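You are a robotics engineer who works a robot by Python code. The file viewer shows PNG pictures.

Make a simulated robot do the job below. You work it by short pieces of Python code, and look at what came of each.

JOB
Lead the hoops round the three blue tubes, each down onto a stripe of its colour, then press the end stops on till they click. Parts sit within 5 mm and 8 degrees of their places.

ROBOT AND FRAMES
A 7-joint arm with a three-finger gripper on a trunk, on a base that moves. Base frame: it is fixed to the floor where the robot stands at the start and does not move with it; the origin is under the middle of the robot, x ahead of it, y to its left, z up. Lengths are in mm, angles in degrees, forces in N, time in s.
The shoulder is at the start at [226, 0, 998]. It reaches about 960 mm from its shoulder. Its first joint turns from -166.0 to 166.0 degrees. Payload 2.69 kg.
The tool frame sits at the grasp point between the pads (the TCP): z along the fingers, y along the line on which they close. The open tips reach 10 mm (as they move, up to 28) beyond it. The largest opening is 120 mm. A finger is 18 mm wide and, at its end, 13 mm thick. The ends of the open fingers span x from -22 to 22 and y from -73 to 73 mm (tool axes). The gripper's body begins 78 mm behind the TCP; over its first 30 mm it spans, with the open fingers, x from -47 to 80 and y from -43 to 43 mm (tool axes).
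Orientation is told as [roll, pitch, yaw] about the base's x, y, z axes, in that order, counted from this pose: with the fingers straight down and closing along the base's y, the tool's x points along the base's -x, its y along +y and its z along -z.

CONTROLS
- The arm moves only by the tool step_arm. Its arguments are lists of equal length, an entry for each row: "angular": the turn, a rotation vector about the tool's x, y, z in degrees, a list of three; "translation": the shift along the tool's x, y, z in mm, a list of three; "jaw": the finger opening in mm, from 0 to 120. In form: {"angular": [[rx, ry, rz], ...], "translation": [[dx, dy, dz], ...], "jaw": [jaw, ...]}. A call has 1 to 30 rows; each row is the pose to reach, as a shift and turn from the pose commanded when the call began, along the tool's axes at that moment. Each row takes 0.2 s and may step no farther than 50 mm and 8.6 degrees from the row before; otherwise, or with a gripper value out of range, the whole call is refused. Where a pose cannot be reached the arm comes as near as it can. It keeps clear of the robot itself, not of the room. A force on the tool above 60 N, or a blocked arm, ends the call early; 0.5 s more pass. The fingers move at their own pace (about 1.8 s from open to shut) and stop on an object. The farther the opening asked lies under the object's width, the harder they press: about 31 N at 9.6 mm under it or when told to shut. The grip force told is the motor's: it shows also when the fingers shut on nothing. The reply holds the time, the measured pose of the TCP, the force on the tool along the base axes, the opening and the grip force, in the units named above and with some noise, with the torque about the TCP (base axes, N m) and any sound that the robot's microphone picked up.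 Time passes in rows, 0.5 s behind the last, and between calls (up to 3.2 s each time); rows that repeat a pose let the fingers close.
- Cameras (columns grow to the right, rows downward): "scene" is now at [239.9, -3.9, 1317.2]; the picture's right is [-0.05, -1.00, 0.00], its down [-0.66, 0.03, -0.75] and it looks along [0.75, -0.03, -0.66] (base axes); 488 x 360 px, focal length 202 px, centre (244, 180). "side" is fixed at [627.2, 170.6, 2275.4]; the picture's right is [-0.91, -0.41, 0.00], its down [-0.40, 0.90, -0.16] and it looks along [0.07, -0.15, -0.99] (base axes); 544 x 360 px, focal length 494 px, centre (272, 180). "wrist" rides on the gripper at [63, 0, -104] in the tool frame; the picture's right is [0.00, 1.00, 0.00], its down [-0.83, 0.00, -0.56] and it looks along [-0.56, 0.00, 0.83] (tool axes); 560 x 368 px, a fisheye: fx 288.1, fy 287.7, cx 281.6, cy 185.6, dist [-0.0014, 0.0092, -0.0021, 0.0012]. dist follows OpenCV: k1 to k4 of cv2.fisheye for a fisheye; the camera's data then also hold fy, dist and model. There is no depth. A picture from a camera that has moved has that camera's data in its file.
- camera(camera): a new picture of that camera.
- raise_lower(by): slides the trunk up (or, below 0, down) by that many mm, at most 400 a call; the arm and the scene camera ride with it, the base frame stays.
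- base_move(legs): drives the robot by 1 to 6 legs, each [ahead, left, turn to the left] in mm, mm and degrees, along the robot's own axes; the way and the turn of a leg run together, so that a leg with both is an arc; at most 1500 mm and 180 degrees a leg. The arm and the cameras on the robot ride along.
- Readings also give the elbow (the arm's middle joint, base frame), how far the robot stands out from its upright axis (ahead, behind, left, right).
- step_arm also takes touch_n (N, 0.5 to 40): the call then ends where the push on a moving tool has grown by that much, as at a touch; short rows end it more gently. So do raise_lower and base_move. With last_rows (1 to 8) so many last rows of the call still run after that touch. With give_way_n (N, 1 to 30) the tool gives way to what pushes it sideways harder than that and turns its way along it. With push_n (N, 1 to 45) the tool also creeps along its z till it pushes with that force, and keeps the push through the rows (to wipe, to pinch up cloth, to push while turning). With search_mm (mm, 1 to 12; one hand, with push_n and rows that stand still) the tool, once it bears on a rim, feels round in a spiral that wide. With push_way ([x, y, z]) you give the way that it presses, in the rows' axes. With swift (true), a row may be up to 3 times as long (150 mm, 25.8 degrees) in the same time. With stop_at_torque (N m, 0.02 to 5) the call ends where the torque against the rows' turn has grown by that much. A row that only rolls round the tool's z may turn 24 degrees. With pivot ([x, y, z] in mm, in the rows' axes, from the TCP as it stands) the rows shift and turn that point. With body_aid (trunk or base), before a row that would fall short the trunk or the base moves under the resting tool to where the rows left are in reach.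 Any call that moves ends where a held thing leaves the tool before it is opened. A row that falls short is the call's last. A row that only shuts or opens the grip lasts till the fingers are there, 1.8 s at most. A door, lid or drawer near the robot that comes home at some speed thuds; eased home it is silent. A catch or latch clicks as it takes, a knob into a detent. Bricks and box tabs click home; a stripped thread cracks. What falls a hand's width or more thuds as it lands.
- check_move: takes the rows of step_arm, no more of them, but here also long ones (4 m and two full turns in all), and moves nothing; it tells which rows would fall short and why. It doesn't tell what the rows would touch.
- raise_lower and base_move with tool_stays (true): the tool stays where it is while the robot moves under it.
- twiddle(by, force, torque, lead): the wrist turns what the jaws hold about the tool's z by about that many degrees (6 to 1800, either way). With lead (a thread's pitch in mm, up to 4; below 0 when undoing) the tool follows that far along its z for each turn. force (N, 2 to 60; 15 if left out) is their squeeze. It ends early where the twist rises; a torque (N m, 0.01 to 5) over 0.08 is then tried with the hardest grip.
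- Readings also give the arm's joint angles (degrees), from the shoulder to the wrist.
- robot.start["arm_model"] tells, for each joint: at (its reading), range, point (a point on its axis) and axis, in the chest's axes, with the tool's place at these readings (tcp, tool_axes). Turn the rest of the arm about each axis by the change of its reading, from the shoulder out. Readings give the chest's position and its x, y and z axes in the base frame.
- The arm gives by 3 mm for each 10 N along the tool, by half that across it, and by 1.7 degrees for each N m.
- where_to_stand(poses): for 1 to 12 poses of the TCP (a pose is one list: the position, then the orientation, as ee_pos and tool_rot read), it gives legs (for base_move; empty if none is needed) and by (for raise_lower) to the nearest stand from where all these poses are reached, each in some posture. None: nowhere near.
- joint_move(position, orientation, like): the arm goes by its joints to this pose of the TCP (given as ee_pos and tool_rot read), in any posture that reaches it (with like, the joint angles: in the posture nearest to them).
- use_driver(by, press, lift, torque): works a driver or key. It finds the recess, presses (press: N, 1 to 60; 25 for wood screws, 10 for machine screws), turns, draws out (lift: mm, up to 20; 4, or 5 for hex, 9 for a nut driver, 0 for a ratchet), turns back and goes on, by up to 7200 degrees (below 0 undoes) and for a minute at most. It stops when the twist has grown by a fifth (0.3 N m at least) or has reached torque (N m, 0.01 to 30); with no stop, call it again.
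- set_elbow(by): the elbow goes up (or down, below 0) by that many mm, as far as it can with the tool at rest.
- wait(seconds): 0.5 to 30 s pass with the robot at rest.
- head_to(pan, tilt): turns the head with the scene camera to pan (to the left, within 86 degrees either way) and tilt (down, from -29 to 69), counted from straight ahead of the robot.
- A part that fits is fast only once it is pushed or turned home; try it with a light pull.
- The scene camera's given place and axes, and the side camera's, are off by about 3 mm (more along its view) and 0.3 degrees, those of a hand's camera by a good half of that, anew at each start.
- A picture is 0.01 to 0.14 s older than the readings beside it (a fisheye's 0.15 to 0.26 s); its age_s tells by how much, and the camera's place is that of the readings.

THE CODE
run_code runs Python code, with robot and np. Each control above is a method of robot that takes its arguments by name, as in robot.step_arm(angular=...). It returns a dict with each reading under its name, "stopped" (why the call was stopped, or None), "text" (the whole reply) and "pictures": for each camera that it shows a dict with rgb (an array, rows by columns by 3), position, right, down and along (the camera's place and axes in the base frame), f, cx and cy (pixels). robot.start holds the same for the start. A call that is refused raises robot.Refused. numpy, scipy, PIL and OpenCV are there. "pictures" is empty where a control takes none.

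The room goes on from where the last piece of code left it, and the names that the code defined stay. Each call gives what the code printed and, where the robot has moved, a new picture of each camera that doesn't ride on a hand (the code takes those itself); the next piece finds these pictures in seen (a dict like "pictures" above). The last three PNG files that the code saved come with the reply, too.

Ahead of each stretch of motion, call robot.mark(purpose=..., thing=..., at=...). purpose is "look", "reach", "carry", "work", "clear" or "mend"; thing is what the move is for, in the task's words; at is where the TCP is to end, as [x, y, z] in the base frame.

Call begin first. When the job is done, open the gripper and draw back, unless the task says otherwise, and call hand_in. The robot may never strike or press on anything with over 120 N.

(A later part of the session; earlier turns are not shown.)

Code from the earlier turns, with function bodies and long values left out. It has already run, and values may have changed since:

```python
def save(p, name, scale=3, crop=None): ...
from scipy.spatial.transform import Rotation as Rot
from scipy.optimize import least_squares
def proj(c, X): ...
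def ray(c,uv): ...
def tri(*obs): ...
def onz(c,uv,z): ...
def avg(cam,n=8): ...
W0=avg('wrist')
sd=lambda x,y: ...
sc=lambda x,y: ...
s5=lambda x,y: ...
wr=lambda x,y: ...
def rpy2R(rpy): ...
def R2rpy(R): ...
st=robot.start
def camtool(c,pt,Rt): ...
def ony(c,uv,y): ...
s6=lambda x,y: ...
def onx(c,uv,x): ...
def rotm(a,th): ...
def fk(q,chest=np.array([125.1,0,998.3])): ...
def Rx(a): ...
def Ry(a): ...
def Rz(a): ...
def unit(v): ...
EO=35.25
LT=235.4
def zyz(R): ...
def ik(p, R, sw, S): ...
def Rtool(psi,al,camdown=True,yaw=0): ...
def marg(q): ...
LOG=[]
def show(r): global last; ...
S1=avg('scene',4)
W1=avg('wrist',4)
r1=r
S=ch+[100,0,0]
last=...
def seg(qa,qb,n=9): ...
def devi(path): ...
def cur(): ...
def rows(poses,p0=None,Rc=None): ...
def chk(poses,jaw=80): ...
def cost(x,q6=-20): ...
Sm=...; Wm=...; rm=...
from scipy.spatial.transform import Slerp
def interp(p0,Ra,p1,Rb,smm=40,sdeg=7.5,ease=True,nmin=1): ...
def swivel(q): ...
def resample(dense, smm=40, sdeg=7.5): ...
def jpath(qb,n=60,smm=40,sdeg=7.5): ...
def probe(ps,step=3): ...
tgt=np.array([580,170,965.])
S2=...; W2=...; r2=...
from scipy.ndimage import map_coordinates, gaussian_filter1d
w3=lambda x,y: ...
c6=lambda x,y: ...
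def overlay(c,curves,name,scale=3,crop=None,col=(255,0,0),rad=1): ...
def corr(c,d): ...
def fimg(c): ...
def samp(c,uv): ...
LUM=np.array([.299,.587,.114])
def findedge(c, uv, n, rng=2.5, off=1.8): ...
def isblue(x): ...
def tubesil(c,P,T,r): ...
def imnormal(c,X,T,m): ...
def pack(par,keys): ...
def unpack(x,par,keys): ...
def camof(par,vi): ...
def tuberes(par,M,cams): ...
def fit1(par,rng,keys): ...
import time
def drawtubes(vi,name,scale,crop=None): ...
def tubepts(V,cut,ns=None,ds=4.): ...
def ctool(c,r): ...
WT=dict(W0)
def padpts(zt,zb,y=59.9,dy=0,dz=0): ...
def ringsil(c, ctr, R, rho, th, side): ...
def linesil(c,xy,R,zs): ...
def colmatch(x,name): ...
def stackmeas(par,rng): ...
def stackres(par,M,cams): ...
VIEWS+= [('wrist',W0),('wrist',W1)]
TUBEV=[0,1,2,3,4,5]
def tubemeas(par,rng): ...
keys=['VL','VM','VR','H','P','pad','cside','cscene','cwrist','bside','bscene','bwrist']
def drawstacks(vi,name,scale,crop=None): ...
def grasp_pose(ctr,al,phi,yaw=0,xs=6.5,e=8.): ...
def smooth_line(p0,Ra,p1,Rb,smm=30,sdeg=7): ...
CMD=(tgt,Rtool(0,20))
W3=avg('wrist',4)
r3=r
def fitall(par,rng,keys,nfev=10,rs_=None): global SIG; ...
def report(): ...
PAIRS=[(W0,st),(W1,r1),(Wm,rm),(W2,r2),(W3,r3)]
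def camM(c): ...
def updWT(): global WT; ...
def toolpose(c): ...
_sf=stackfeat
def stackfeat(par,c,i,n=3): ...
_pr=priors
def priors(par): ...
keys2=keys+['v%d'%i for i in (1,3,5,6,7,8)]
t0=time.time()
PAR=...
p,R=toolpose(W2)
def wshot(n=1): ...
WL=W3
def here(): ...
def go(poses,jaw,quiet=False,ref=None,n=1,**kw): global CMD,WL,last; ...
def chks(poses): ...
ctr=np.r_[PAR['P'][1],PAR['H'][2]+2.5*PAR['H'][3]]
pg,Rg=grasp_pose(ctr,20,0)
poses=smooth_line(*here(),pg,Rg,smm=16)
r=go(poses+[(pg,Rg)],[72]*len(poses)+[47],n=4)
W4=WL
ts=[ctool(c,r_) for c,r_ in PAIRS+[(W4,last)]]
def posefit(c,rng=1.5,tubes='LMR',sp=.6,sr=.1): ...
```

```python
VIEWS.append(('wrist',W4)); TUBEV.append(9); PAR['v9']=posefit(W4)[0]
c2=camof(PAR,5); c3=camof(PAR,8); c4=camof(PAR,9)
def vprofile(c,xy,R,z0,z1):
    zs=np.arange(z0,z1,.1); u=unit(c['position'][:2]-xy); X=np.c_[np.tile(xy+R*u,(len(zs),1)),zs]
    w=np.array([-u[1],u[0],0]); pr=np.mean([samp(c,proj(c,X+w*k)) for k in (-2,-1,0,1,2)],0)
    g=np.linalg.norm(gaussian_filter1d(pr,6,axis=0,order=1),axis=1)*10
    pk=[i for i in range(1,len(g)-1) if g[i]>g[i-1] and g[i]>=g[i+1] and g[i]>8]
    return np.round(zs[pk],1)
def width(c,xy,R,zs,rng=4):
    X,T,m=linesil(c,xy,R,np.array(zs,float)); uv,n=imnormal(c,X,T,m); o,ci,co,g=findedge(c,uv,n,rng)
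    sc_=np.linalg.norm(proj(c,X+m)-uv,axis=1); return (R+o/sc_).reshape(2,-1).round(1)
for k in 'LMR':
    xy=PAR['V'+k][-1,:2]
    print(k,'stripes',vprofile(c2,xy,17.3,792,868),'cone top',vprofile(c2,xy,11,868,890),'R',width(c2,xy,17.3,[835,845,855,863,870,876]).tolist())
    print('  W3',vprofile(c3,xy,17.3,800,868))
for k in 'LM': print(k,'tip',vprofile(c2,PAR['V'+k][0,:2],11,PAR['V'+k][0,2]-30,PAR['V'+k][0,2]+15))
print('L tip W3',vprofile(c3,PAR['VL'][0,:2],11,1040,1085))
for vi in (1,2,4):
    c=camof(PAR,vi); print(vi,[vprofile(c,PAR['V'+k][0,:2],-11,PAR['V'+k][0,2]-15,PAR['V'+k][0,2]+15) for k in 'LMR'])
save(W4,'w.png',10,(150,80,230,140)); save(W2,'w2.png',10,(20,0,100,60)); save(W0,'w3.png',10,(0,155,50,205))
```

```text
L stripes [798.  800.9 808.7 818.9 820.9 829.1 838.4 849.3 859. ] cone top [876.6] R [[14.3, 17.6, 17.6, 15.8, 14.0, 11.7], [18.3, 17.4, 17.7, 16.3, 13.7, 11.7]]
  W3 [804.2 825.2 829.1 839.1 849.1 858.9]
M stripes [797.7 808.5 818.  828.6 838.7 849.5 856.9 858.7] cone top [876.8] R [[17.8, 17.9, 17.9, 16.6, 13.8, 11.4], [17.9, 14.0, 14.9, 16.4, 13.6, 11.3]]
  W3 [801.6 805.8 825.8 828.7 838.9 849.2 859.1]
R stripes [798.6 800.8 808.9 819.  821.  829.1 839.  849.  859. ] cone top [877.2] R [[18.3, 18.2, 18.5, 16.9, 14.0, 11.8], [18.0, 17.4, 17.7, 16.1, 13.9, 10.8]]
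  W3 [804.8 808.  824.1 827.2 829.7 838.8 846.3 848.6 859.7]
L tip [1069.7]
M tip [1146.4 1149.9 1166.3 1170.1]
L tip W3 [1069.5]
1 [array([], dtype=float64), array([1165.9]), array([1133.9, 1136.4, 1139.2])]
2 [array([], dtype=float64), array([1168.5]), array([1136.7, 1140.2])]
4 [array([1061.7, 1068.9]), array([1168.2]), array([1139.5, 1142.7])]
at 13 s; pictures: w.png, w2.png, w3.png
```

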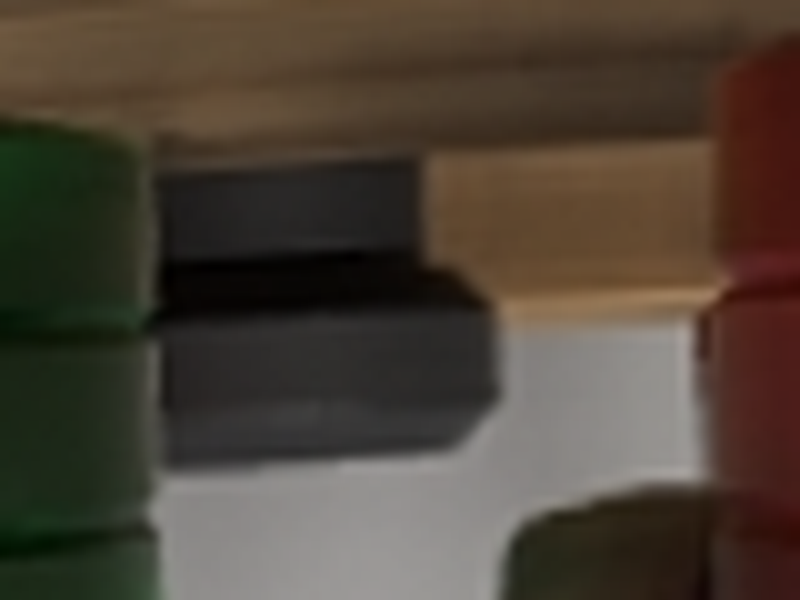

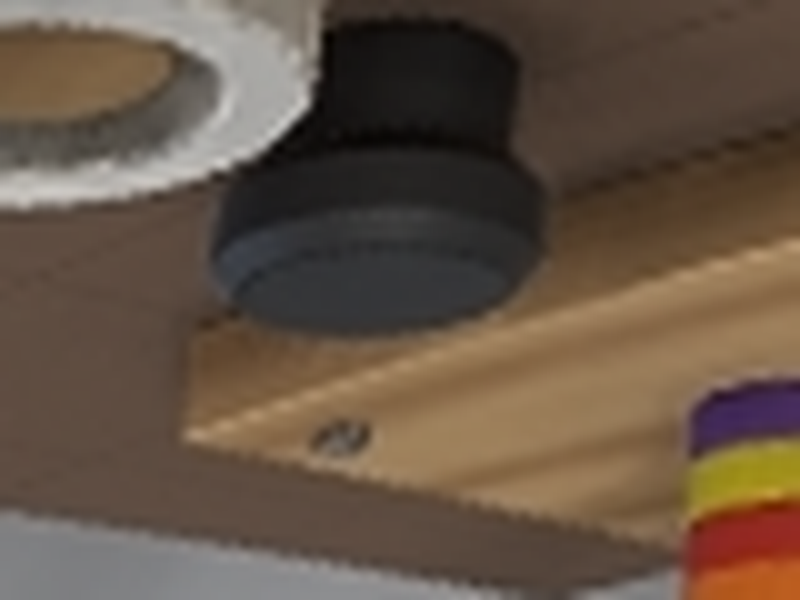

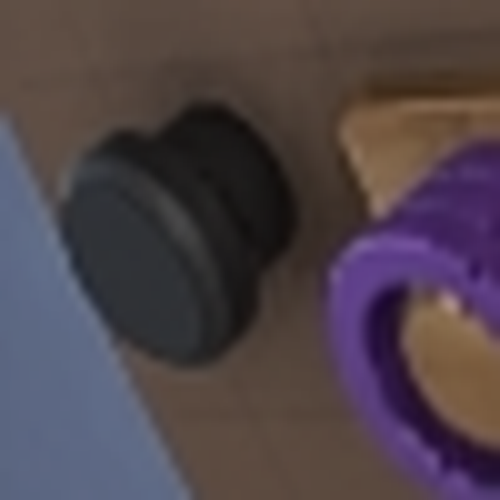

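```python
from scipy.sparse import lil_matrix
PAR['VL'][0,2]=1069.7; PAR['VM'][0,2]=1170; PAR['VR'][0,2]=1141.5
cD=camof(PAR,0)
STOPS=np.array([onz(cD,sd(*u),808)[:2] for u in ((542,698),(660,435),(865,324))]); print(STOPS)
print('table',[onz(cD,sd(*u),779).round() for u in ((622,1102),(955,268),(445,73),(80,865))],'plate',[onz(cD,sd(*u),799).round() for u in ((424,810),(645,290),(480,222),(248,737))])
ZP=799.; ZT=779.; ZB=791.3
def centre(k,ds=1.):
    V=PAR['V'+k].copy(); V[-1,2]=ZP; P,T,_=tubepts(V,PAR['r'+k],ds=ds)
    s=np.r_[0,np.cumsum(np.linalg.norm(np.diff(P,axis=0),axis=1))]; return P,T,s
def obst(k,ds=2.5):
    P,T,s=centre(k); ss=np.arange(0,s[-1],ds); P=np.stack([np.interp(ss,s,P[:,j]) for j in range(3)],1)
    r=np.where((ss>s[-1]-80),np.interp(P[:,2],[859,877],[17.7,11]),11.)
    return P,r,ss
def boxsd(X,lo,hi):
    q=np.abs(X-(np.array(lo)+hi)/2)-(np.array(hi)-np.array(lo))/2
    return np.sqrt(np.sum(np.maximum(q,0)**2,-1))+np.minimum(q.max(-1),0)
FING=[((-9,-42,-21),(9,-29,27)),((-22,29,-21),(22,42,27)),((-11.5,-46,-37),(11.5,-29,-20)),((-24.5,29,-37),(24.5,46,-20)),((-10,-44,-80),(10,-17,-37)),((-23,17,-80),(23,44,-37))]
BODY=[((-47,-43,-170),(47,43,-78)),((0,-25,-130),(80,25,-78))]
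def boxpts(lo,hi,n):
    g=np.stack(np.meshgrid(*[np.linspace(a,b,m) for a,b,m in zip(lo,hi,n)],indexing='ij'),-1).reshape(-1,3); return g
BP=np.vstack([boxpts(*BODY[0],(2,5,5)),boxpts(*BODY[1],(3,4,4))]); FP=np.vstack([boxpts(*b,(2,2,3)) for b in FING])
SPH=np.array([[0,0,-190.],[0,0,-215],[0,0,-235.4]]); SPR=np.array([45,55,66.])
def cylsd(X,xy,R,z1):
    a=np.linalg.norm(X[...,:2]-xy,axis=-1)-R; b=X[...,2]-z1
    return np.hypot(np.maximum(a,0),np.maximum(b,0))+np.minimum(np.maximum(a,b),0)
STACKN=[3]*6; PLACED=dict(L=0,M=0,R=0); STOPON=[True]*3
def roomsd(X,skip=None):
    d=np.minimum(boxsd(X,(566,-295,700),(1000,360,ZT)),boxsd(X,(798,-200,700),(942,220,ZP)))
    d=np.minimum(d,boxsd(X,(604,-205,700),(690,335,ZB)))
    for i in range(6):
        if skip!=i: d=np.minimum(d,cylsd(X,PAR['P'][i],29.5,ZB+10*STACKN[i])); d=np.minimum(d,cylsd(X,PAR['P'][i],14.5,817))
    for i in range(3):
        if STOPON[i]: d=np.minimum(d,cylsd(X,STOPS[i],24,811))
    return d
def hoopsd(X,h,a):
    d=X-h; z=d@a; r=np.sqrt(np.maximum(np.sum(d*d,-1)-z*z,1e-9))
    qa=np.abs(r-24.5)-3.5; qb=np.abs(z)-4
    return np.hypot(np.maximum(qa,0),np.maximum(qb,0))+np.minimum(np.maximum(qa,qb),0)-1
def smin(d,k=1.):
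    m=d.min(-1); return m-np.log(np.exp(-k*(d-m[...,None])).sum(-1))/k if k else m
def armq(p,R,sw=67):
    W=p-LT*R[...,2]-S; d=np.linalg.norm(W,axis=-1); L=np.hypot(360,EO); U=W/d[:,None]
    dn=np.array([0,0,-1.])+U*U[:,2:3]; dn/=np.linalg.norm(dn,axis=1,keepdims=True); rt=np.cross(dn,U)
    half=np.arccos(np.minimum(d/2/L,.9999)); e=np.cos(np.radians(sw))*dn+np.sin(np.radians(sw))*rt
    b=half+np.arctan2(EO,360); F=U*np.cos(b)[:,None]-e*np.sin(b)[:,None]
    return np.degrees(2*b), np.degrees(np.arccos(np.clip(np.sum(F*R[...,2],-1),-1,1)))
def clear(k,p,R,h,a,soft=0):
    O=[obst(j) for j in 'LMR'] if not hasattr(clear,'O') else clear.O; clear.O=O
    Pk,rk,_=O['LMR'.index(k)]; Pa=np.vstack([o[0][::2] for o in O]); ra=np.concatenate([o[1][::2] for o in O])
    Xk=np.einsum('nmi,nij->nmj',Pk[None]-p[:,None],R); Xa=np.einsum('nmi,nij->nmj',Pa[None]-p[:,None],R)
    dh=hoopsd(Xk,h,a)-rk
    df=np.min([boxsd(Xk,*b) for b in FING],0)-rk
    db=np.min([boxsd(Xa,*b) for b in BODY+[FING[2],FING[3]]],0)-ra
    w=lambda Q: p[:,None]+np.einsum('nij,mj->nmi',R,Q)
    dr=roomsd(w(BP)); dw=roomsd(w(SPH))-SPR
    if soft: return dh,df,db,dr,dw
    return np.stack([x.min(1) for x in (dh,df,db,dr,dw)],1)
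def plan(k,h,a,init=None,zend=820,nfev=40,wy=1.,azi=None):
    P,T,s=centre(k); ang=np.r_[0,np.cumsum(np.degrees(np.arccos(np.clip(np.sum(T[1:]*T[:-1],1),-1,1))))]
    P=np.vstack([P[0]+np.arange(14,0,-1)[:,None]*[0,0,1.],P]); T=np.vstack([np.tile(T[0],(14,1)),T]); s=np.r_[np.arange(-14,0),s]; ang=np.r_[np.zeros(14),ang]
    keep=~((s>s[-1]-80)&(P[:,2]<zend)); P,T,s,ang=P[keep],T[keep],s[keep],ang[keep]
    mt=s/12+ang/9; N=int(mt[-1]-mt[0])+1 if init is None else len(init[0]); u=np.linspace(mt[0],mt[-1],N)
    A=np.stack([np.interp(u,mt,P[:,j]) for j in range(3)],1); TA_=np.stack([np.interp(u,mt,T[:,j]) for j in range(3)],1); TA_/=np.linalg.norm(TA_,axis=1,keepdims=True)
    def frame(ax,f): f=unit(f-ax*(f@ax)); return np.stack([f,np.cross(ax,f),ax],1)
    Ft=frame(a,np.array([0,0,1.]))
    if init is None:
        Ri=np.array([frame(-t,np.array([1.,0,0]))@Rz(azi(x) if azi else 0)@Ft.T for t,x in zip(TA_,np.interp(u,mt,s))]); ci=A.copy()
    else:
        ci,Fw=init; Ri=Fw@Ft.T
    def dec(x):
        x=x.reshape(N,6); R=Rot.from_rotvec(x[:,3:],degrees=True).as_matrix()@Ri; c=ci+x[:,:3]; return c,R
    hz=lambda x:np.maximum(x,0)
    sleeve=(A[:,2]<880)&(np.interp(u,mt,s)>s[-1]-75)
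    def f(x):
        c,R=dec(x); p=c-R@h; dh,df,db,dr,dw=clear(k,p,R,h,a,1)
        agg=lambda d,t:np.sqrt(np.sum(hz(t[...,None]-d)**3,-1)+1e-9)**(2/3) if np.ndim(t) else np.sqrt(np.sum(hz(t-d)**3,-1)+1e-9)**(2/3)
        q4,q6=armq(p,R); ax=R@a
        node=[agg(dh,np.where(sleeve,3.,9.5))*.9,agg(dh,np.where(sleeve,1.5,6.))*3,agg(df,7.)*2,agg(db,12.)*1.,agg(dr,10.)*1.,agg(dw,15.)*.6,
              np.sum((c-A)*TA_,1)*.3,hz(28-q6)*.5,hz(q6-100)*.5,hz(q4-140),hz(30-q4)*.5,R[:,1,2]*1.5*wy,(R[:,2,2]+.25)*1.5]
        node=np.c_[np.stack(node,1),(c-A)*np.where(sleeve,1.,.12)[:,None]]
        node[0,:]=0; e0=np.r_[(c[0]-A[0])*3,(ax[0]-[0,0,1])*40,R[0,1,2]*5,(c[-1]-A[-1])*3]
        Rr=Rot.from_matrix(R); w=(Rr[1:]*Rr[:-1].inv()).as_rotvec(degrees=True); dz=np.diff(R[:,:,2],axis=0)*57.3
        d1=np.c_[w*.45,dz*.7]; d2=np.c_[np.diff(w,axis=0)*1.2,np.diff(dz,axis=0)*1.5,np.diff(c-A,2,axis=0)*1.]
        return np.r_[node.ravel(),d1.ravel(),d2.ravel(),e0]
    sp=lil_matrix((N*16+(N-1)*6+(N-2)*9+10,N*6),dtype=int); o=0
    for i in range(N): sp[o:o+16,6*i:6*i+6]=1; o+=16
    for i in range(N-1): sp[o:o+6,6*i:6*i+12]=1; o+=6
    for i in range(N-2): sp[o:o+9,6*i:6*i+18]=1; o+=9
    sp[o:o+7,:6]=1; sp[o+7:,-6:]=1
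    from scipy.optimize._numdiff import approx_derivative, group_columns
    from scipy.sparse.linalg import spsolve
    from scipy.sparse import identity
    sp=sp.tocsr(); grp=np.arange(N*6)%18; x=np.zeros(N*6); r=f(x); lam=.05
    for it in range(nfev):
        J=approx_derivative(f,x,method='2-point',abs_step=1e-3,f0=r,sparsity=(sp,grp)); H=J.T@J; g=J.T@r
        for _ in range(8):
            dx=spsolve((H+lam*identity(N*6)).tocsc(),-g); r2=f(x+dx)
            if r2@r2<r@r: break
            lam*=4
        else: break
        imp=1-(r2@r2)/(r@r); x=x+dx; r=r2; lam=max(lam/3,1e-3)
        if imp<3e-4: break
    c,R=dec(x); return dict(k=k,c=c,R=R,F=R@Ft,h=h,a=a,s=np.interp(u,mt,s),cost=r@r,it=it)
def showplan(pl,step=3):
    p=pl['c']-pl['R']@pl['h']; cl=clear(pl['k'],p,pl['R'],pl['h'],pl['a']); Rr=Rot.from_matrix(pl['R'])
    print(pl['k'],'cost',round(pl['cost']),'it',pl['it'],'N',len(p),'rot',np.degrees((Rr[1:]*Rr[:-1].inv()).magnitude()).sum().round(),'min',cl.min(0))
    for i in list(range(0,len(p),step))+[len(p)-1]:
        q=ik(p[i],pl['R'][i],67,S); z=pl['R'][i][:,2]
        print(i,pl['c'][i].round().astype(int),'yaw %4.0f down %4.0f'%(np.degrees(np.arctan2(z[1],z[0])),-np.degrees(np.arcsin(z[2]))),cl[i].round(1),q[2].round().astype(int) if q else None)
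h0=np.array([6.5,0,19.]); a0=Rtool(0,20).T@[0,0,1.]
t0=time.time(); PL=plan('L',h0,a0,zend=819); print(time.time()-t0); showplan(PL)
```

```text
[[ 744.33  107.58]
 [ 745.29 -110.  ]
 [ 637.26 -253.  ]]
table [array([570., 351., 779.]), array([ 591., -332.,  779.]), array([1024., -315.,  779.]), array([1010.,  360.,  779.])] plate [array([790., 218., 799.]), array([ 803., -211.,  799.]), array([ 942., -209.,  799.]), array([933., 223., 799.])]
103.69216299057007
L cost 2019 it 39 N 91 rot 350.0 min [ 2.08  5.2  12.77  9.53 14.07]
0 [ 822  310 1083] yaw   -1 down   19 [ 11.1  18.   41.4 227.6 288.3] [  1  90 -62  73  18 -83  58]
3 [ 822  310 1047] yaw   -1 down   18 [  8.8  17.7  32.1 190.3 247.8] [  3  86 -64  77  14 -82  60]
6 [ 822  310 1011] yaw   -1 down   17 [  8.7  17.3  30.7 153.  207. ] [  4  83 -66  79  10 -81  62]
9 [822 310 975] yaw   -1 down   16 [  8.4  16.5  31.  116.5 166.1] [  5  79 -69  81   6 -79  62]
12 [822 310 939] yaw   -2 down   14 [  7.9  15.1  30.2  78.  124.5] [  6  76 -72  82   2 -78  61]
15 [822 309 908] yaw   -2 down   12 [ 7.8 13.2 29.  41.3 86.5] [  6  73 -74  82  -4 -76  57]
18 [823 306 896] yaw   -2 down    9 [ 8.3 11.2 27.2 23.4 63.4] [  7  71 -76  82  -8 -75  48]
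21 [825 302 890] yaw   -2 down    7 [ 8.2  8.1 25.  15.6 45.3] [  8  70 -77  82 -13 -74  36]
24 [828 295 885] yaw   -1 down    5 [ 8.   6.8 22.9 19.  29.6] [  9  68 -78  82 -16 -72  22]
27 [831 284 881] yaw   -1 down    4 [ 8.2  7.  19.9 20.7 19.7] [ 10  68 -79  83 -17 -70   6]
30 [840 262 880] yaw   -1 down    4 [ 8.9 17.7 21.3 26.4 15.2] [ 13  67 -79  83 -17 -69 -12]
33 [846 246 882] yaw   -2 down    4 [ 8.6 13.5 20.8 15.1 15.4] [ 15  67 -79  84 -17 -68 -30]
36 [849 238 886] yaw   -3 down    3 [ 8.3  9.2 17.8 10.  15.2] [ 15  67 -79  83 -17 -68 -48]
39 [852 232 893] yaw   -4 down    2 [ 7.9  6.8 15.5 17.1 14.9] [ 15  67 -79  83 -19 -68 -63]
42 [854 228 901] yaw   -4 down    0 [ 7.6  6.8 13.6 15.5 14.8] [ 16  67 -79  83 -21 -68 -76]
45 [856 226 914] yaw   -4 down   -3 [ 7.3 13.2 15.6 23.5 14.6] [ 16  67 -79  82 -24 -67 -85]
48 [860 225 952] yaw   -5 down   -5 [ 7.3 11.6 21.7 53.3 39. ] [ 15  69 -77  82 -24 -67 -86]
51 [862 223 967] yaw   -5 down   -5 [ 7.8  6.9 22.7 64.8 53.8] [ 15  71 -76  82 -23 -67 -79]
54 [862 219 973] yaw   -5 down   -3 [ 6.5  6.1 24.6 74.9 69. ] [ 15  72 -75  83 -19 -68 -71]
57 [863 210 982] yaw   -6 down   -1 [ 5.2  5.2 24.1 91.7 88.1] [ 15  73 -74  83 -15 -70 -60]
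60 [864 197 988] yaw   -9 down    1 [  5.6   6.3  23.5 108.8 102. ] [ 15  74 -73  83 -13 -73 -44]
63 [864 184 990] yaw   -9 down    2 [  7.2   6.3  22.7 125.6 111.2] [ 16  75 -73  84 -10 -73 -27]
66 [865 169 989] yaw   -9 down    4 [  7.9   7.   22.  132.7 120.8] [ 18  75 -72  85  -7 -73  -9]
69 [865 161 986] yaw   -8 down    6 [  7.2   6.4  22.7 128.3 125.9] [ 20  76 -72  87  -4 -72   4]
72 [865 153 980] yaw   -6 down    7 [  5.7   5.6  24.6 118.6 128.2] [ 22  76 -72  88  -1 -70  14]
75 [865 145 969] yaw   -5 down   11 [  5.3   5.6  22.7 104.5 133.3] [ 24  76 -72  88   3 -70  27]
78 [865 141 957] yaw   -7 down   14 [  6.    6.6  18.8  96.  137.3] [ 23  76 -71  87   6 -73  40]
81 [865 140 928] yaw   -9 down   17 [  7.4  13.3  23.2  76.6 119.6] [ 22  75 -72  86   6 -74  53]
84 [865 140 892] yaw  -11 down   19 [ 8.4 11.9 22.2 45.2 91.3] [ 21  73 -74  84   5 -75  63]
87 [865 141 856] yaw  -13 down   21 [ 2.1 10.7 24.2 13.2 63.8] [ 20  72 -75  82   4 -76  70]
90 [865 140 820] yaw  -14 down   23 [ 2.1 11.1 20.8  9.5 37.4] [ 19  70 -76  79   4 -75  73]
90 [865 140 820] yaw  -14 down   23 [ 2.1 11.1 20.8  9.5 37.4] [ 19  70 -76  79   4 -75  73]
at 13 s; pictures: none, as the robot has not moved
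```

```python
def roomsd(X,skip=None):
    d=np.minimum(boxsd(X,(568,-335,700),(1020,360,ZT)),boxsd(X,(790,-212,700),(942,222,ZP)))
    d=np.minimum(d,boxsd(X,(604,-205,700),(690,335,ZB)))
    for i in range(6):
        if skip!=i: d=np.minimum(d,cylsd(X,PAR['P'][i],29.5,ZB+10*STACKN[i])); d=np.minimum(d,cylsd(X,PAR['P'][i],14.5,817))
    for i in range(3):
        if STOPON[i]: d=np.minimum(d,cylsd(X,STOPS[i],24,811))
    return d
def timed(P,Rs,vmax,wmax=40.,acc=400.,v0=15.,v1=10.,alat=500.):
    # P: TCP positions, Rs: rotations (dense). Returns rows 0.2 s apart and their path index
    P=np.asarray(P); Rr=Rot.from_matrix(Rs); dP=np.diff(P,axis=0); dp=np.maximum(np.linalg.norm(dP,axis=1),1e-4)
    da=np.degrees((Rr[1:]*Rr[:-1].inv()).magnitude())
    v=np.minimum(np.broadcast_to(vmax,(len(P),))[1:],wmax*dp/np.maximum(da,1e-6))
    u=dP/dp[:,None]; kap=np.r_[0,np.linalg.norm(np.diff(u,axis=0),axis=1)/dp[1:]]
    v=np.minimum(v,np.sqrt(alat/np.maximum(kap,1e-6)))
    v[0]=min(v[0],v0+np.sqrt(acc*dp[0])); v[-1]=min(v[-1],v1+np.sqrt(acc*dp[-1]))
    for i in range(1,len(v)): v[i]=min(v[i],np.sqrt(v[i-1]**2+2*acc*dp[i]))
    for i in range(len(v)-2,-1,-1): v[i]=min(v[i],np.sqrt(v[i+1]**2+2*acc*dp[i]))
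    t=np.r_[0,np.cumsum(dp/v)]; n=max(1,int(np.ceil(t[-1]/.2))); tt=np.linspace(0,t[-1],n+1)[1:]; tt[-1]=t[-1]
    sl=Slerp(t,Rr)
    return [(np.array([np.interp(x,t,P[:,j]) for j in range(3)]),sl(x).as_matrix()) for x in tt], np.interp(tt,t,np.arange(len(P)))
def bez(C,n=80):
    C=np.array(C,float); u=np.linspace(0,1,n)[:,None,None]; X=np.tile(C[None],(n,1,1))
    while X.shape[1]>1: X=X[:,:-1]*(1-u)+X[:,1:]*u
    return X[:,0]
def blend(Ra,Rb,w): return Slerp([0,1],Rot.from_matrix([Ra,Rb]))(np.clip(w,0,1)).as_matrix()
def sstep(x): x=np.clip(x,0,1); return x*x*(3-2*x)
def arcl(P): return np.r_[0,np.cumsum(np.linalg.norm(np.diff(P,axis=0),axis=1))]
def follow(start,poses,tau=.16):
    P=np.array([start[0]]+[p for p,R in poses]); Rr=Rot.from_matrix([start[1]]+[R for p,R in poses]); t=np.arange(len(P))*.2
    tt=np.arange(0,t[-1]+.6,.02); tc=np.minimum(tt,t[-1]); Pc=np.stack([np.interp(tc,t,P[:,j]) for j in range(3)],1); Rc=Slerp(t,Rr)(tc)
    p=P[0].copy(); R=Rr[0]; op=[];oR=[]; g=1-np.exp(-.02/tau)
    for i in range(len(tt)):
        p=p+(Pc[i]-p)*g; R=Rot.from_rotvec((Rc[i]*R.inv()).as_rotvec()*g)*R
        if i%3==0: op.append(p); oR.append(R.as_matrix())
    return np.array(op),np.array(oR)
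def freeclear(start,poses,h=None,a=None,skip=None,gap=58):
    p,R=follow(start,poses); Pa=np.vstack([o[0] for o in clear.O]); ra=np.concatenate([o[1] for o in clear.O])
    Xa=np.einsum('nmi,nij->nmj',Pa[None]-p[:,None],R); w=lambda Q: p[:,None]+np.einsum('nij,mj->nmi',R,Q)
    dy=np.array([0,(gap-58)/2,0]); FF=[(np.array(lo)+dy*np.sign(lo[1]),np.array(hi)+dy*np.sign(lo[1])) for lo,hi in FING]
    o=dict(hand_tube=(np.min([boxsd(Xa,*b) for b in BODY+FF],0)-ra).min(),body_room=roomsd(w(BP)).min(),wrist_room=(roomsd(w(SPH))-SPR).min(),fing_room=roomsd(w(np.vstack([boxpts(*b,(3,2,5)) for b in FF])),skip).min())
    if h is not None: o['hoop_tube']=(hoopsd(Xa,h,a)-ra).min()
    q4,q6=armq(p,R); o['q4']=q4.max(); o['q6min']=q6.min(); o['q6max']=q6.max()
    return {k:round(float(v),1) for k,v in o.items()}
def carry_rows(pl,h,lift):
    p0,Ra=here(); c0=p0+Ra@h; c1=pl['c'][0]; Rb=pl['R'][0]; up=np.array([0,0,1.])
    cm=c0+up*lift; H=c1[2]-cm[2]; back=unit(np.r_[(c0-c1)[:2],0]*[1,.5,0])
    C=np.vstack([np.linspace(c0,cm,10)[:-1],bez([cm,cm+up*H*.45,c1+back*110+up*10,c1+back*25+up*22,c1])])
    s=arcl(C); Rs=blend(Ra,Rb,sstep((s-lift)/(s[-1]-lift-10)))
    return timed(C-Rs@h,Rs,np.where(s<lift*.6,50,220),acc=450)[0]
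poses=carry_rows(PL,h0,20); print(len(poses),freeclear(here(),poses,h0,a0,1),chks(poses))
robot.mark(purpose='carry',thing='red hoop',at=poses[-1][0].tolist())
r=go(poses,47,n=4); STACKN[1]=2
W5=WL; save(W5,'w.png',3)
```

```text
12 {'hand_tube': 14.8, 'body_room': 39.8, 'wrist_room': 118.9, 'fing_room': 6.9, 'hoop_tube': 0.4, 'q4': 125.9, 'q6min': 82.8, 'q6max': 100.2} every row is in reach
t 15.6 p [ 807.3  312.3 1096.2] err [1.2 1.9 0.5] [-0.2  0.1  0.3] F [-0.4, 0.3, -0.4] M [0.0, -0.03, 0.03] gap 57.5 28.1 q [2, 91, -63, 73, 19, -82, 59]
at 16 s; pictures: scene, side, w.png
```

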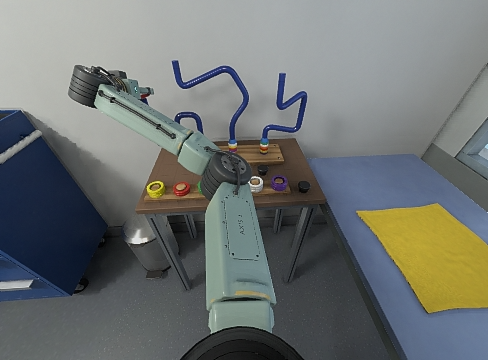

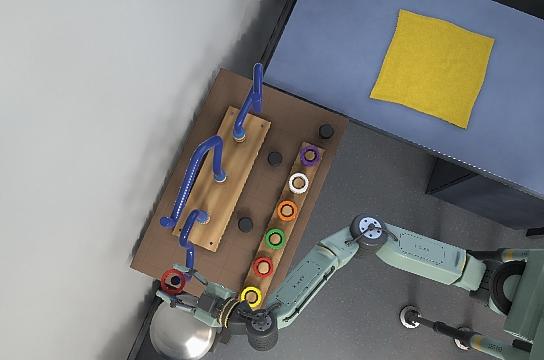

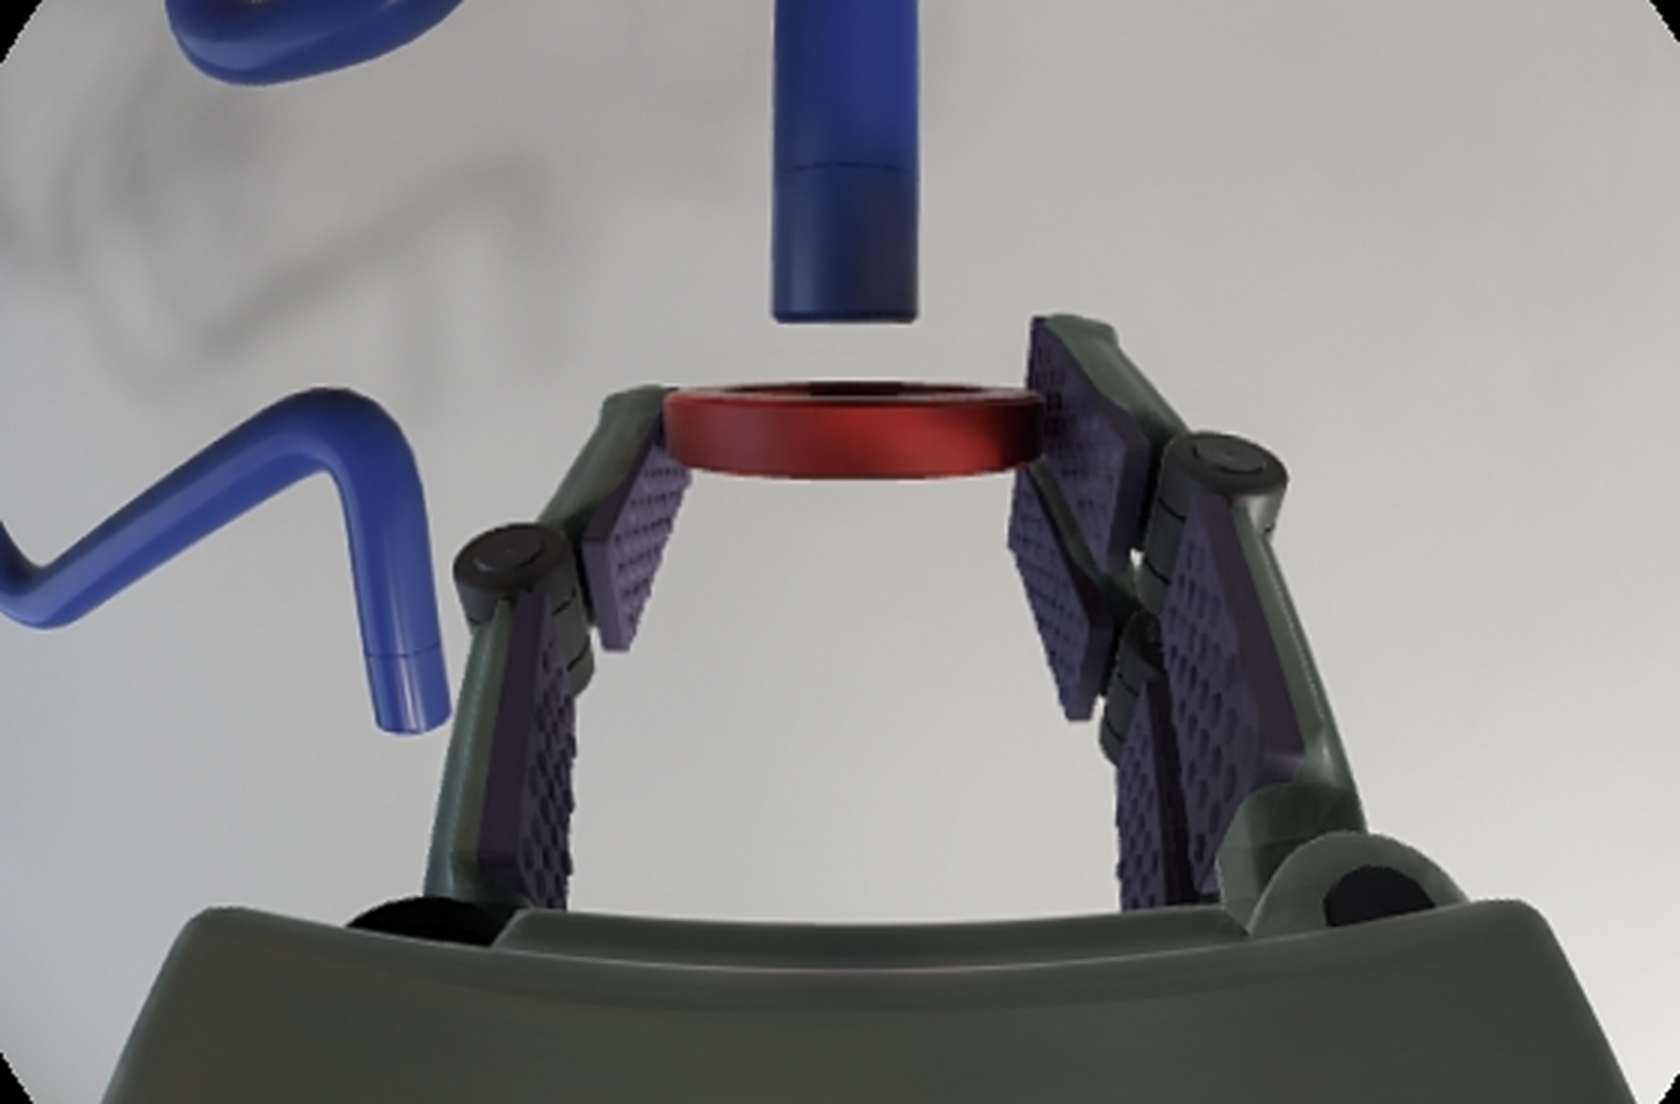

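```python
def hoopsil(cam,h,a,n=64):
    e1=unit(np.array([0,0,1.])-a*a[2]); e2=np.cross(a,e1); th=np.linspace(0,2*np.pi,n,endpoint=False)+.01
    e=np.cos(th)[:,None]*e1+np.sin(th)[:,None]*e2; T=np.cross(a,e); rho=1.3; out=[]
    for sg in (1,-1):
        P=h+a*sg*(5-rho)+e*(29-rho); v=P-cam['position']; m=np.cross(T,v); m/=np.linalg.norm(m,axis=1,keepdims=True)
        m*=np.sign(m@a*sg)[:,None]
        vz=(h+a*sg*(5-rho)-cam['position'])@a*sg
        vis=(np.sum(m*e,1)>-1e-3)&(m@a*sg>.3)
        out.append((P+rho*m,T,m,vis))
    d=h-cam['position']; d=d-a*(d@a); D=np.linalg.norm(d); u=d/D; w=np.cross(a,u); s=29/D; zs=np.linspace(-3.2,3.2,8)
    for sg in (1,-1):
        m=-u*s+sg*w*np.sqrt(1-s*s); out.append((h+29*m+zs[:,None]*a,np.tile(a,(8,1)),np.tile(m,(8,1)),np.ones(8,bool)))
    return [np.concatenate(x) for x in zip(*out)]
def inhand(c,hg,ag,draw=None,rngs=(5,3,1.8)):
    cam=corr(WT,PAR['cwrist']); cam['rgb']=c['rgb']; cam['fl']=fimg(c); x=np.zeros(5)
    def dec(x): return hg+x[:3], Rot.from_rotvec([0,x[3],x[4]],degrees=True).apply(ag)
    for rg in rngs:
        X,T,m,vis=hoopsil(cam,*dec(x)); uv,n=imnormal(cam,X,T,m); o,ci,co,g=findedge(cam,uv,n,rg)
        idx=np.where(vis&(g>4))[0]; mv=uv[idx]+o[idx,None]*n[idx]; nn=n[idx]; X0=X[idx]; h_,a_=dec(x)
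        def res(y):
            h2,a2=dec(y); Rr=Rot.align_vectors([a2],[a_])[0]
            return np.sum((proj(cam,h2+Rr.apply(X0-h_))-mv)*nn,1)
        def f(y):
            rr=res(y)/.35; return np.r_[np.sign(rr)*np.sqrt(np.log1p(rr**2)),y/[2,1.,1.5,6,6]]
        x=least_squares(f,x).x
    rr=res(x); h,a=dec(x)
    if draw:
        X,T,m,vis=hoopsil(cam,h,a); overlay(cam,[X[vis]],draw,7,(200,95,370,185),(0,255,255))
    return h,a,x,len(idx),np.median(np.abs(rr))
hh,aa,x,n_,md=inhand(W5,h0,a0,'h.png'); print(hh,aa,x,n_,md)
d=posefit(W5); print(d)
def vispose(c,d=None):
    if d is None: d=posefit(c)[0]
    cc=corr(corr(c,PAR['cwrist']),d); wt=corr(WT,PAR['cwrist']); R=camM(cc)@camM(wt).T; return cc['position']-R@wt['position'],R
p,R=vispose(W5,d[0]); print(p,last['ee_pos'],p+R@hh,PL['c'][0])
VIEWS.append(('wrist',W5)); TUBEV.append(10); PAR['v10']=d[0]; drawtubes(10,'w.png',2.5)
```

```text
[ 6.12 -0.42 17.4 ] [-0.94  0.   -0.34] [-0.38 -0.42 -1.6  -0.03 -0.07] 75 0.2994912455957413
(array([ 0.02,  0.45, -0.32, -0.03, -0.16,  0.04]), 166, np.float64(0.11101012731294868))
[ 806.9   312.04 1096.62] [808.1, 312.9, 1096.9] [ 821.24  311.38 1085.05] [ 821.83  310.16 1083.2 ]
at 16 s; pictures: h.png, w.png
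```

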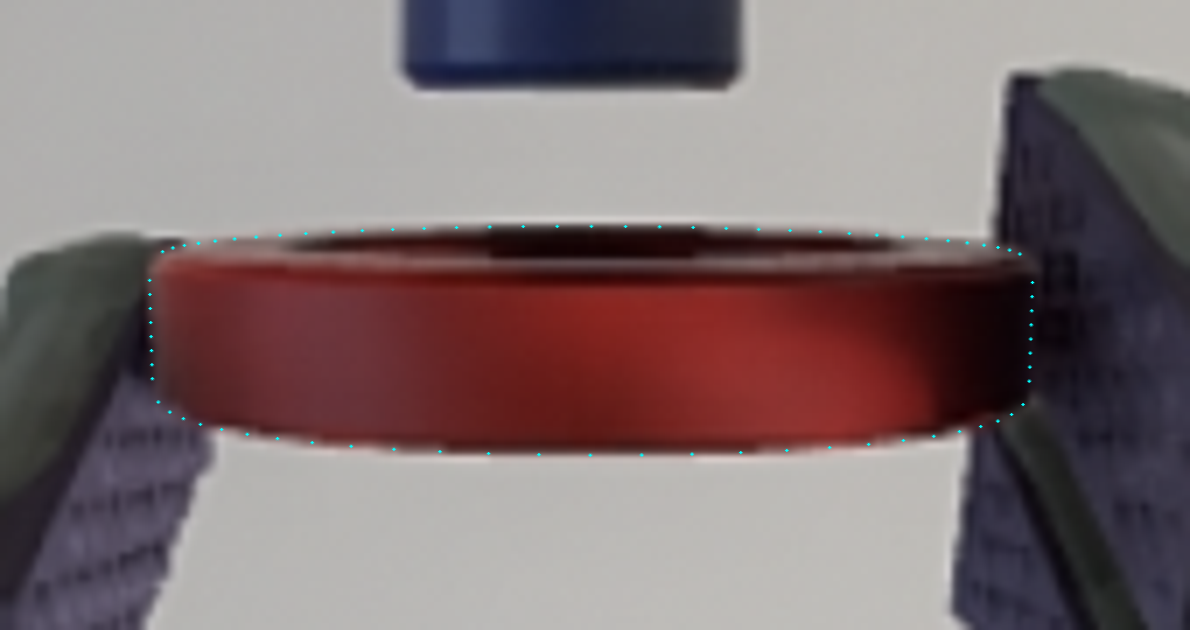

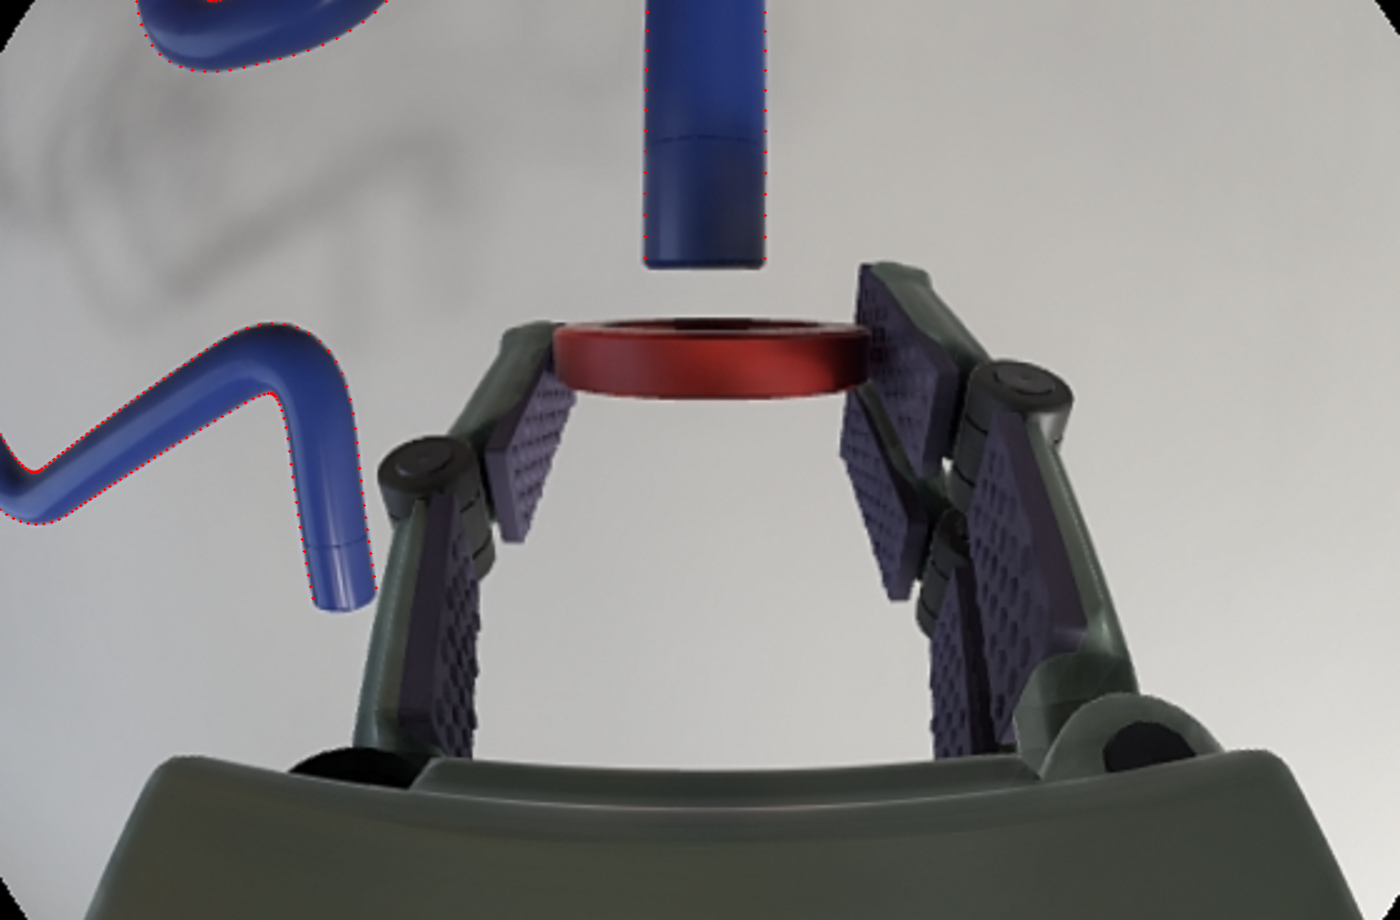

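```python
HERE=(p,R); ERRS=[]; SHOTS=[]
def here(): return HERE
def go(poses,jaw,quiet=False,ref=None,n=1,**kw):
    global last,CMD,WL,HERE,DV
    p0,Rc=ref if ref is not None else here()
    a,t=rows(poses,p0,Rc)
    j=list(map(float,jaw)) if np.ndim(jaw) else [float(jaw)]*len(a)
    r=robot.step_arm(angular=a,translation=t,jaw=j,**kw); last=r; LOG.append({k:v for k,v in r.items() if k!='pictures'})
    WL=wshot(n); CMD=poses[-1]
    try: DV,ne,md=posefit(WL)
    except Exception as e: DV,ne,md=np.zeros(6),0,0
    HERE=vispose(WL,DV); p,R=HERE; err=p-CMD[0]; ea=np.degrees(Rot.from_matrix(R@CMD[1].T).as_rotvec())
    if not r['stopped']: PAIRS.append(({k:v for k,v in WL.items() if k not in('rgb','fl')},{k:r[k] for k in('ee_pos','tool_rot')}))
    ERRS.append((p0,Rc,CMD,HERE,r['joint angles'],r['contact_force'])); SHOTS.append((WL,DV,ne))
    snd=[l for l in r['text'].split('\n') if any(w in l.lower() for w in('sound','heard','click','thud','short','micro'))]
    if not quiet: print('t',r['time'],'p',p.round(1),'err',err.round(1),ea.round(1),'vis',DV[:3].round(1),ne,'F',r['contact_force'],'M',r['moment'],'gap',r['finger_gap'],r['gripper_force'],'q',np.round(r['joint angles']).astype(int).tolist(),'STOP: '+str(r['stopped']) if r['stopped'] else '',snd or '')
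    return r
from scipy.interpolate import CubicSpline
from scipy.spatial.transform import RotationSpline
def densify(pl,i0,i1,m=8):
    N=len(pl['c']); u=np.linspace(i0,i1,int((i1-i0)*m)+1)
    return CubicSpline(np.arange(N),pl['c'])(u), RotationSpline(np.arange(N),Rot.from_matrix(pl['R']))(u).as_matrix(), u
def lead_rows(pl,h,i0,i1,vmax=110,wmax=40.,acc=220.,ff=None):
    C,Rs,u=densify(pl,i0,i1); P=C-Rs@h
    if ff is not None: P=P-ff(u)
    vm=np.where((u>len(pl['c'])-9)&(C[:,2]<885),55,vmax)
    return timed(P,Rs,vm,wmax,acc,v0=25,v1=20,alat=90)
def simclear(pl,h,a,poses):
    p,R=follow(here(),poses); return clear(pl['k'],p,R,h,a).min(0).round(1)
for i0,i1 in ((0,30),(30,47),(47,63),(63,84),(84,90),(0,47),(47,84),(0,34),(34,72),(72,90)):
    ps,u=lead_rows(PL,hh,i0,i1); C,Rs,_=densify(PL,i0,i0+1); p_,R_=follow((C[0]-Rs[0]@hh,Rs[0]),ps)
    print(i0,i1,len(ps),clear('L',p_,R_,hh,aa).min(0).round(1))
ps,u=lead_rows(PL,hh,0,30); print(chks(ps))
robot.mark(purpose='carry',thing='red hoop',at=(PL['c'][-1]-PL['R'][-1]@hh).tolist())
r=go(ps,47,n=3,touch_n=8); save(WL,'w.png',2); print(inhand(WL,hh,aa))
```

```text
0 30 19 [ 6.6  7.  18.2 15.5 14.2]
30 47 12 [ 6.6  7.1 13.5  9.8 14.2]
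47 63 10 [ 4.6  5.6 21.5 50.7 29.6]
63 84 14 [ 4.7  5.5 18.  44.6 94.9]
84 90 7 [ 2.1 10.3 20.2  8.7 40.9]
0 47 31 [ 6.6  7.  13.5  9.8 14.3]
47 84 24 [ 4.6  5.4 17.9 44.6 29.6]
0 34 22 [ 6.7  7.  18.2 12.3 14.3]
34 72 24 [ 4.6  5.5 13.5  9.8 14.5]
72 90 14 [ 2.1  5.4 18.   8.8 40.9]
every row is in reach
t 26.0 p [821.  269.3 878.7] err [-1.6  0.9 -1.8] [-0.2  0.1  0. ] vis [ 0.3  0.4 -0.1] 7 F [-0.1, -0.5, -0.7] M [-0.02, 0.03, 0.04] gap 57.5 27.6 q [11, 94, -110, 83, 5, -71, 16]  
(array([ 6.04, -0.46, 17.48]), array([-0.94,  0.  , -0.34]), array([-0.08, -0.04,  0.08,  0.05, -0.02]), 66, np.float64(0.25905498623839424))
at 26 s; pictures: scene, side, w.png
```

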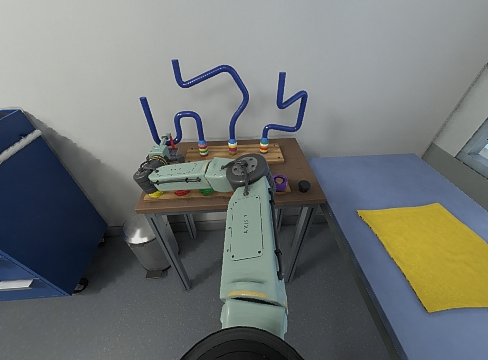

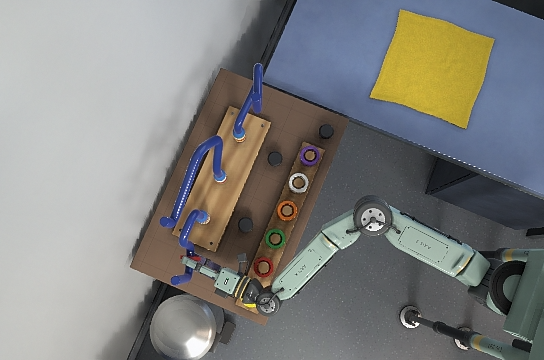

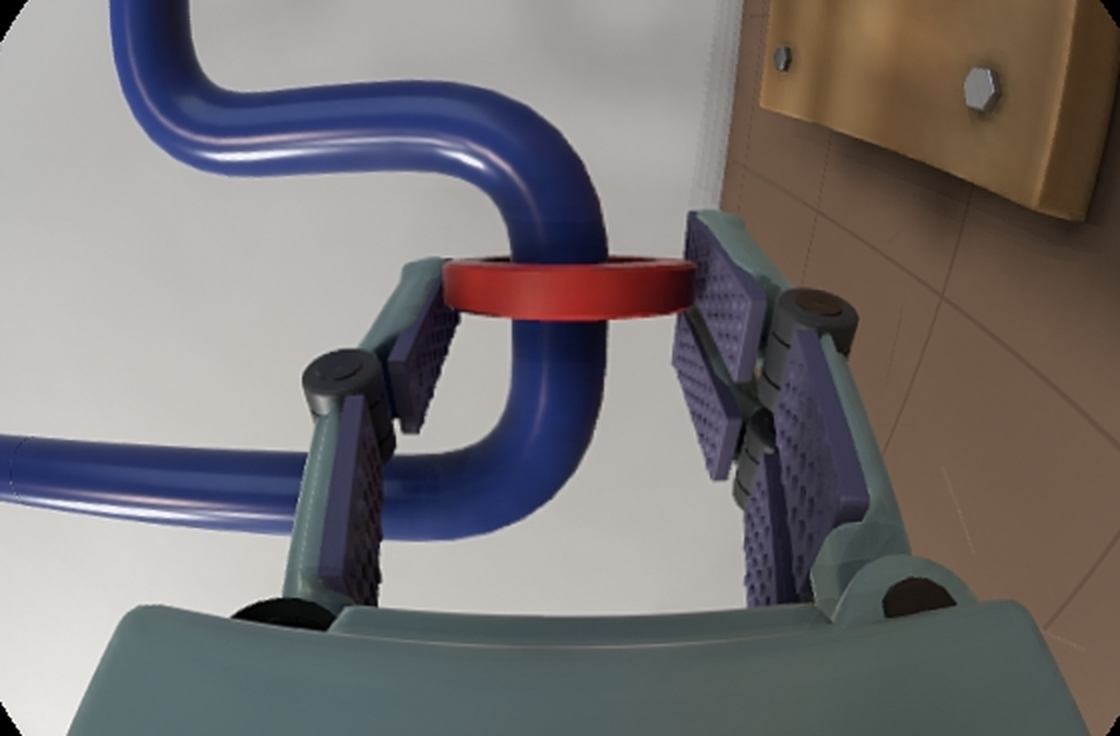

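```python
def isblue2(x): return (x[...,2]>x[...,0]+14)&(x[...,2]>x[...,1]+12)&(x[...,1]>x[...,0]-1)&(x[...,2]>1.25*x[...,0])
def posefit(c,rng=1.5,tubes='LMR',sp=.8,sr=.1,ret=False):
    d=np.zeros(6); base=corr(c,PAR['cwrist']); fimg(c)
    for it,rg in enumerate((rng*3,rng*1.3)):
        cc=corr(base,d); Ms=[]
        for k in tubes:
            P,T,ns=tubepts(PAR['V'+k],PAR['r'+k],ds=3); X,TT,m,sn=tubesil(cc,P,T,11.); uv,n=imnormal(cc,X,TT,m)
            o,ci,co,g=findedge(c,uv,n,rg,2.5)
            ok=isblue2(ci)&(g>10)&(sn>.3)&((X-cc['position'])@cc['along']>20)&(co@LUM>85)&((co.max(1)-co.min(1))<22)
            Ms.append((X[ok],uv[ok]+o[ok,None]*n[ok],n[ok]))
        X,uv,n=[np.vstack(x) for x in zip(*Ms)]
        def f(d):
            rr=(np.sum((proj(corr(base,d),X)-uv)*n,1)+PAR['bwrist'][0])/.3
            return np.r_[np.sign(rr)*np.sqrt(2*(np.sqrt(1+rr**2)-1))*.4,d/[sp,sp,sp,sr,sr,sr]]
        r=least_squares(f,d); d=r.x
    res=np.sum((proj(corr(base,d),X)-uv)*n,1)
    return d,len(X),np.median(np.abs(res)) if len(X) else 0
DV,ne,md=posefit(WL); print(DV,ne,md); HERE=vispose(WL,DV); print(HERE[0]-CMD[0], toolpose(WL)[0]-CMD[0], np.array(last['ee_pos'])-CMD[0],swivel(last['joint angles']))
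def drawshot(c,d,name,scale=2.5):
    cc=corr(corr(c,PAR['cwrist']),d); overlay(cc,[tubesil(cc,*tubepts(PAR['V'+k],PAR['r'+k])[:2],11.)[0] for k in 'LMR'],name,scale)
drawshot(WL,DV,'w.png'); SHOTS[-1]=(WL,DV,ne); ERRS[-1]=ERRS[-1][:3]+(HERE,)+ERRS[-1][4:]
```

```text
[ 0.27 -1.42  0.33  0.05  0.01  0.04] 20 0.46411894455031955
[-0.19 -0.55 -1.77] [-1.26  0.58 -1.45] [ 1.16 -1.16 -2.27] 107.96220675345978
at 26 s; pictures: w.png
```

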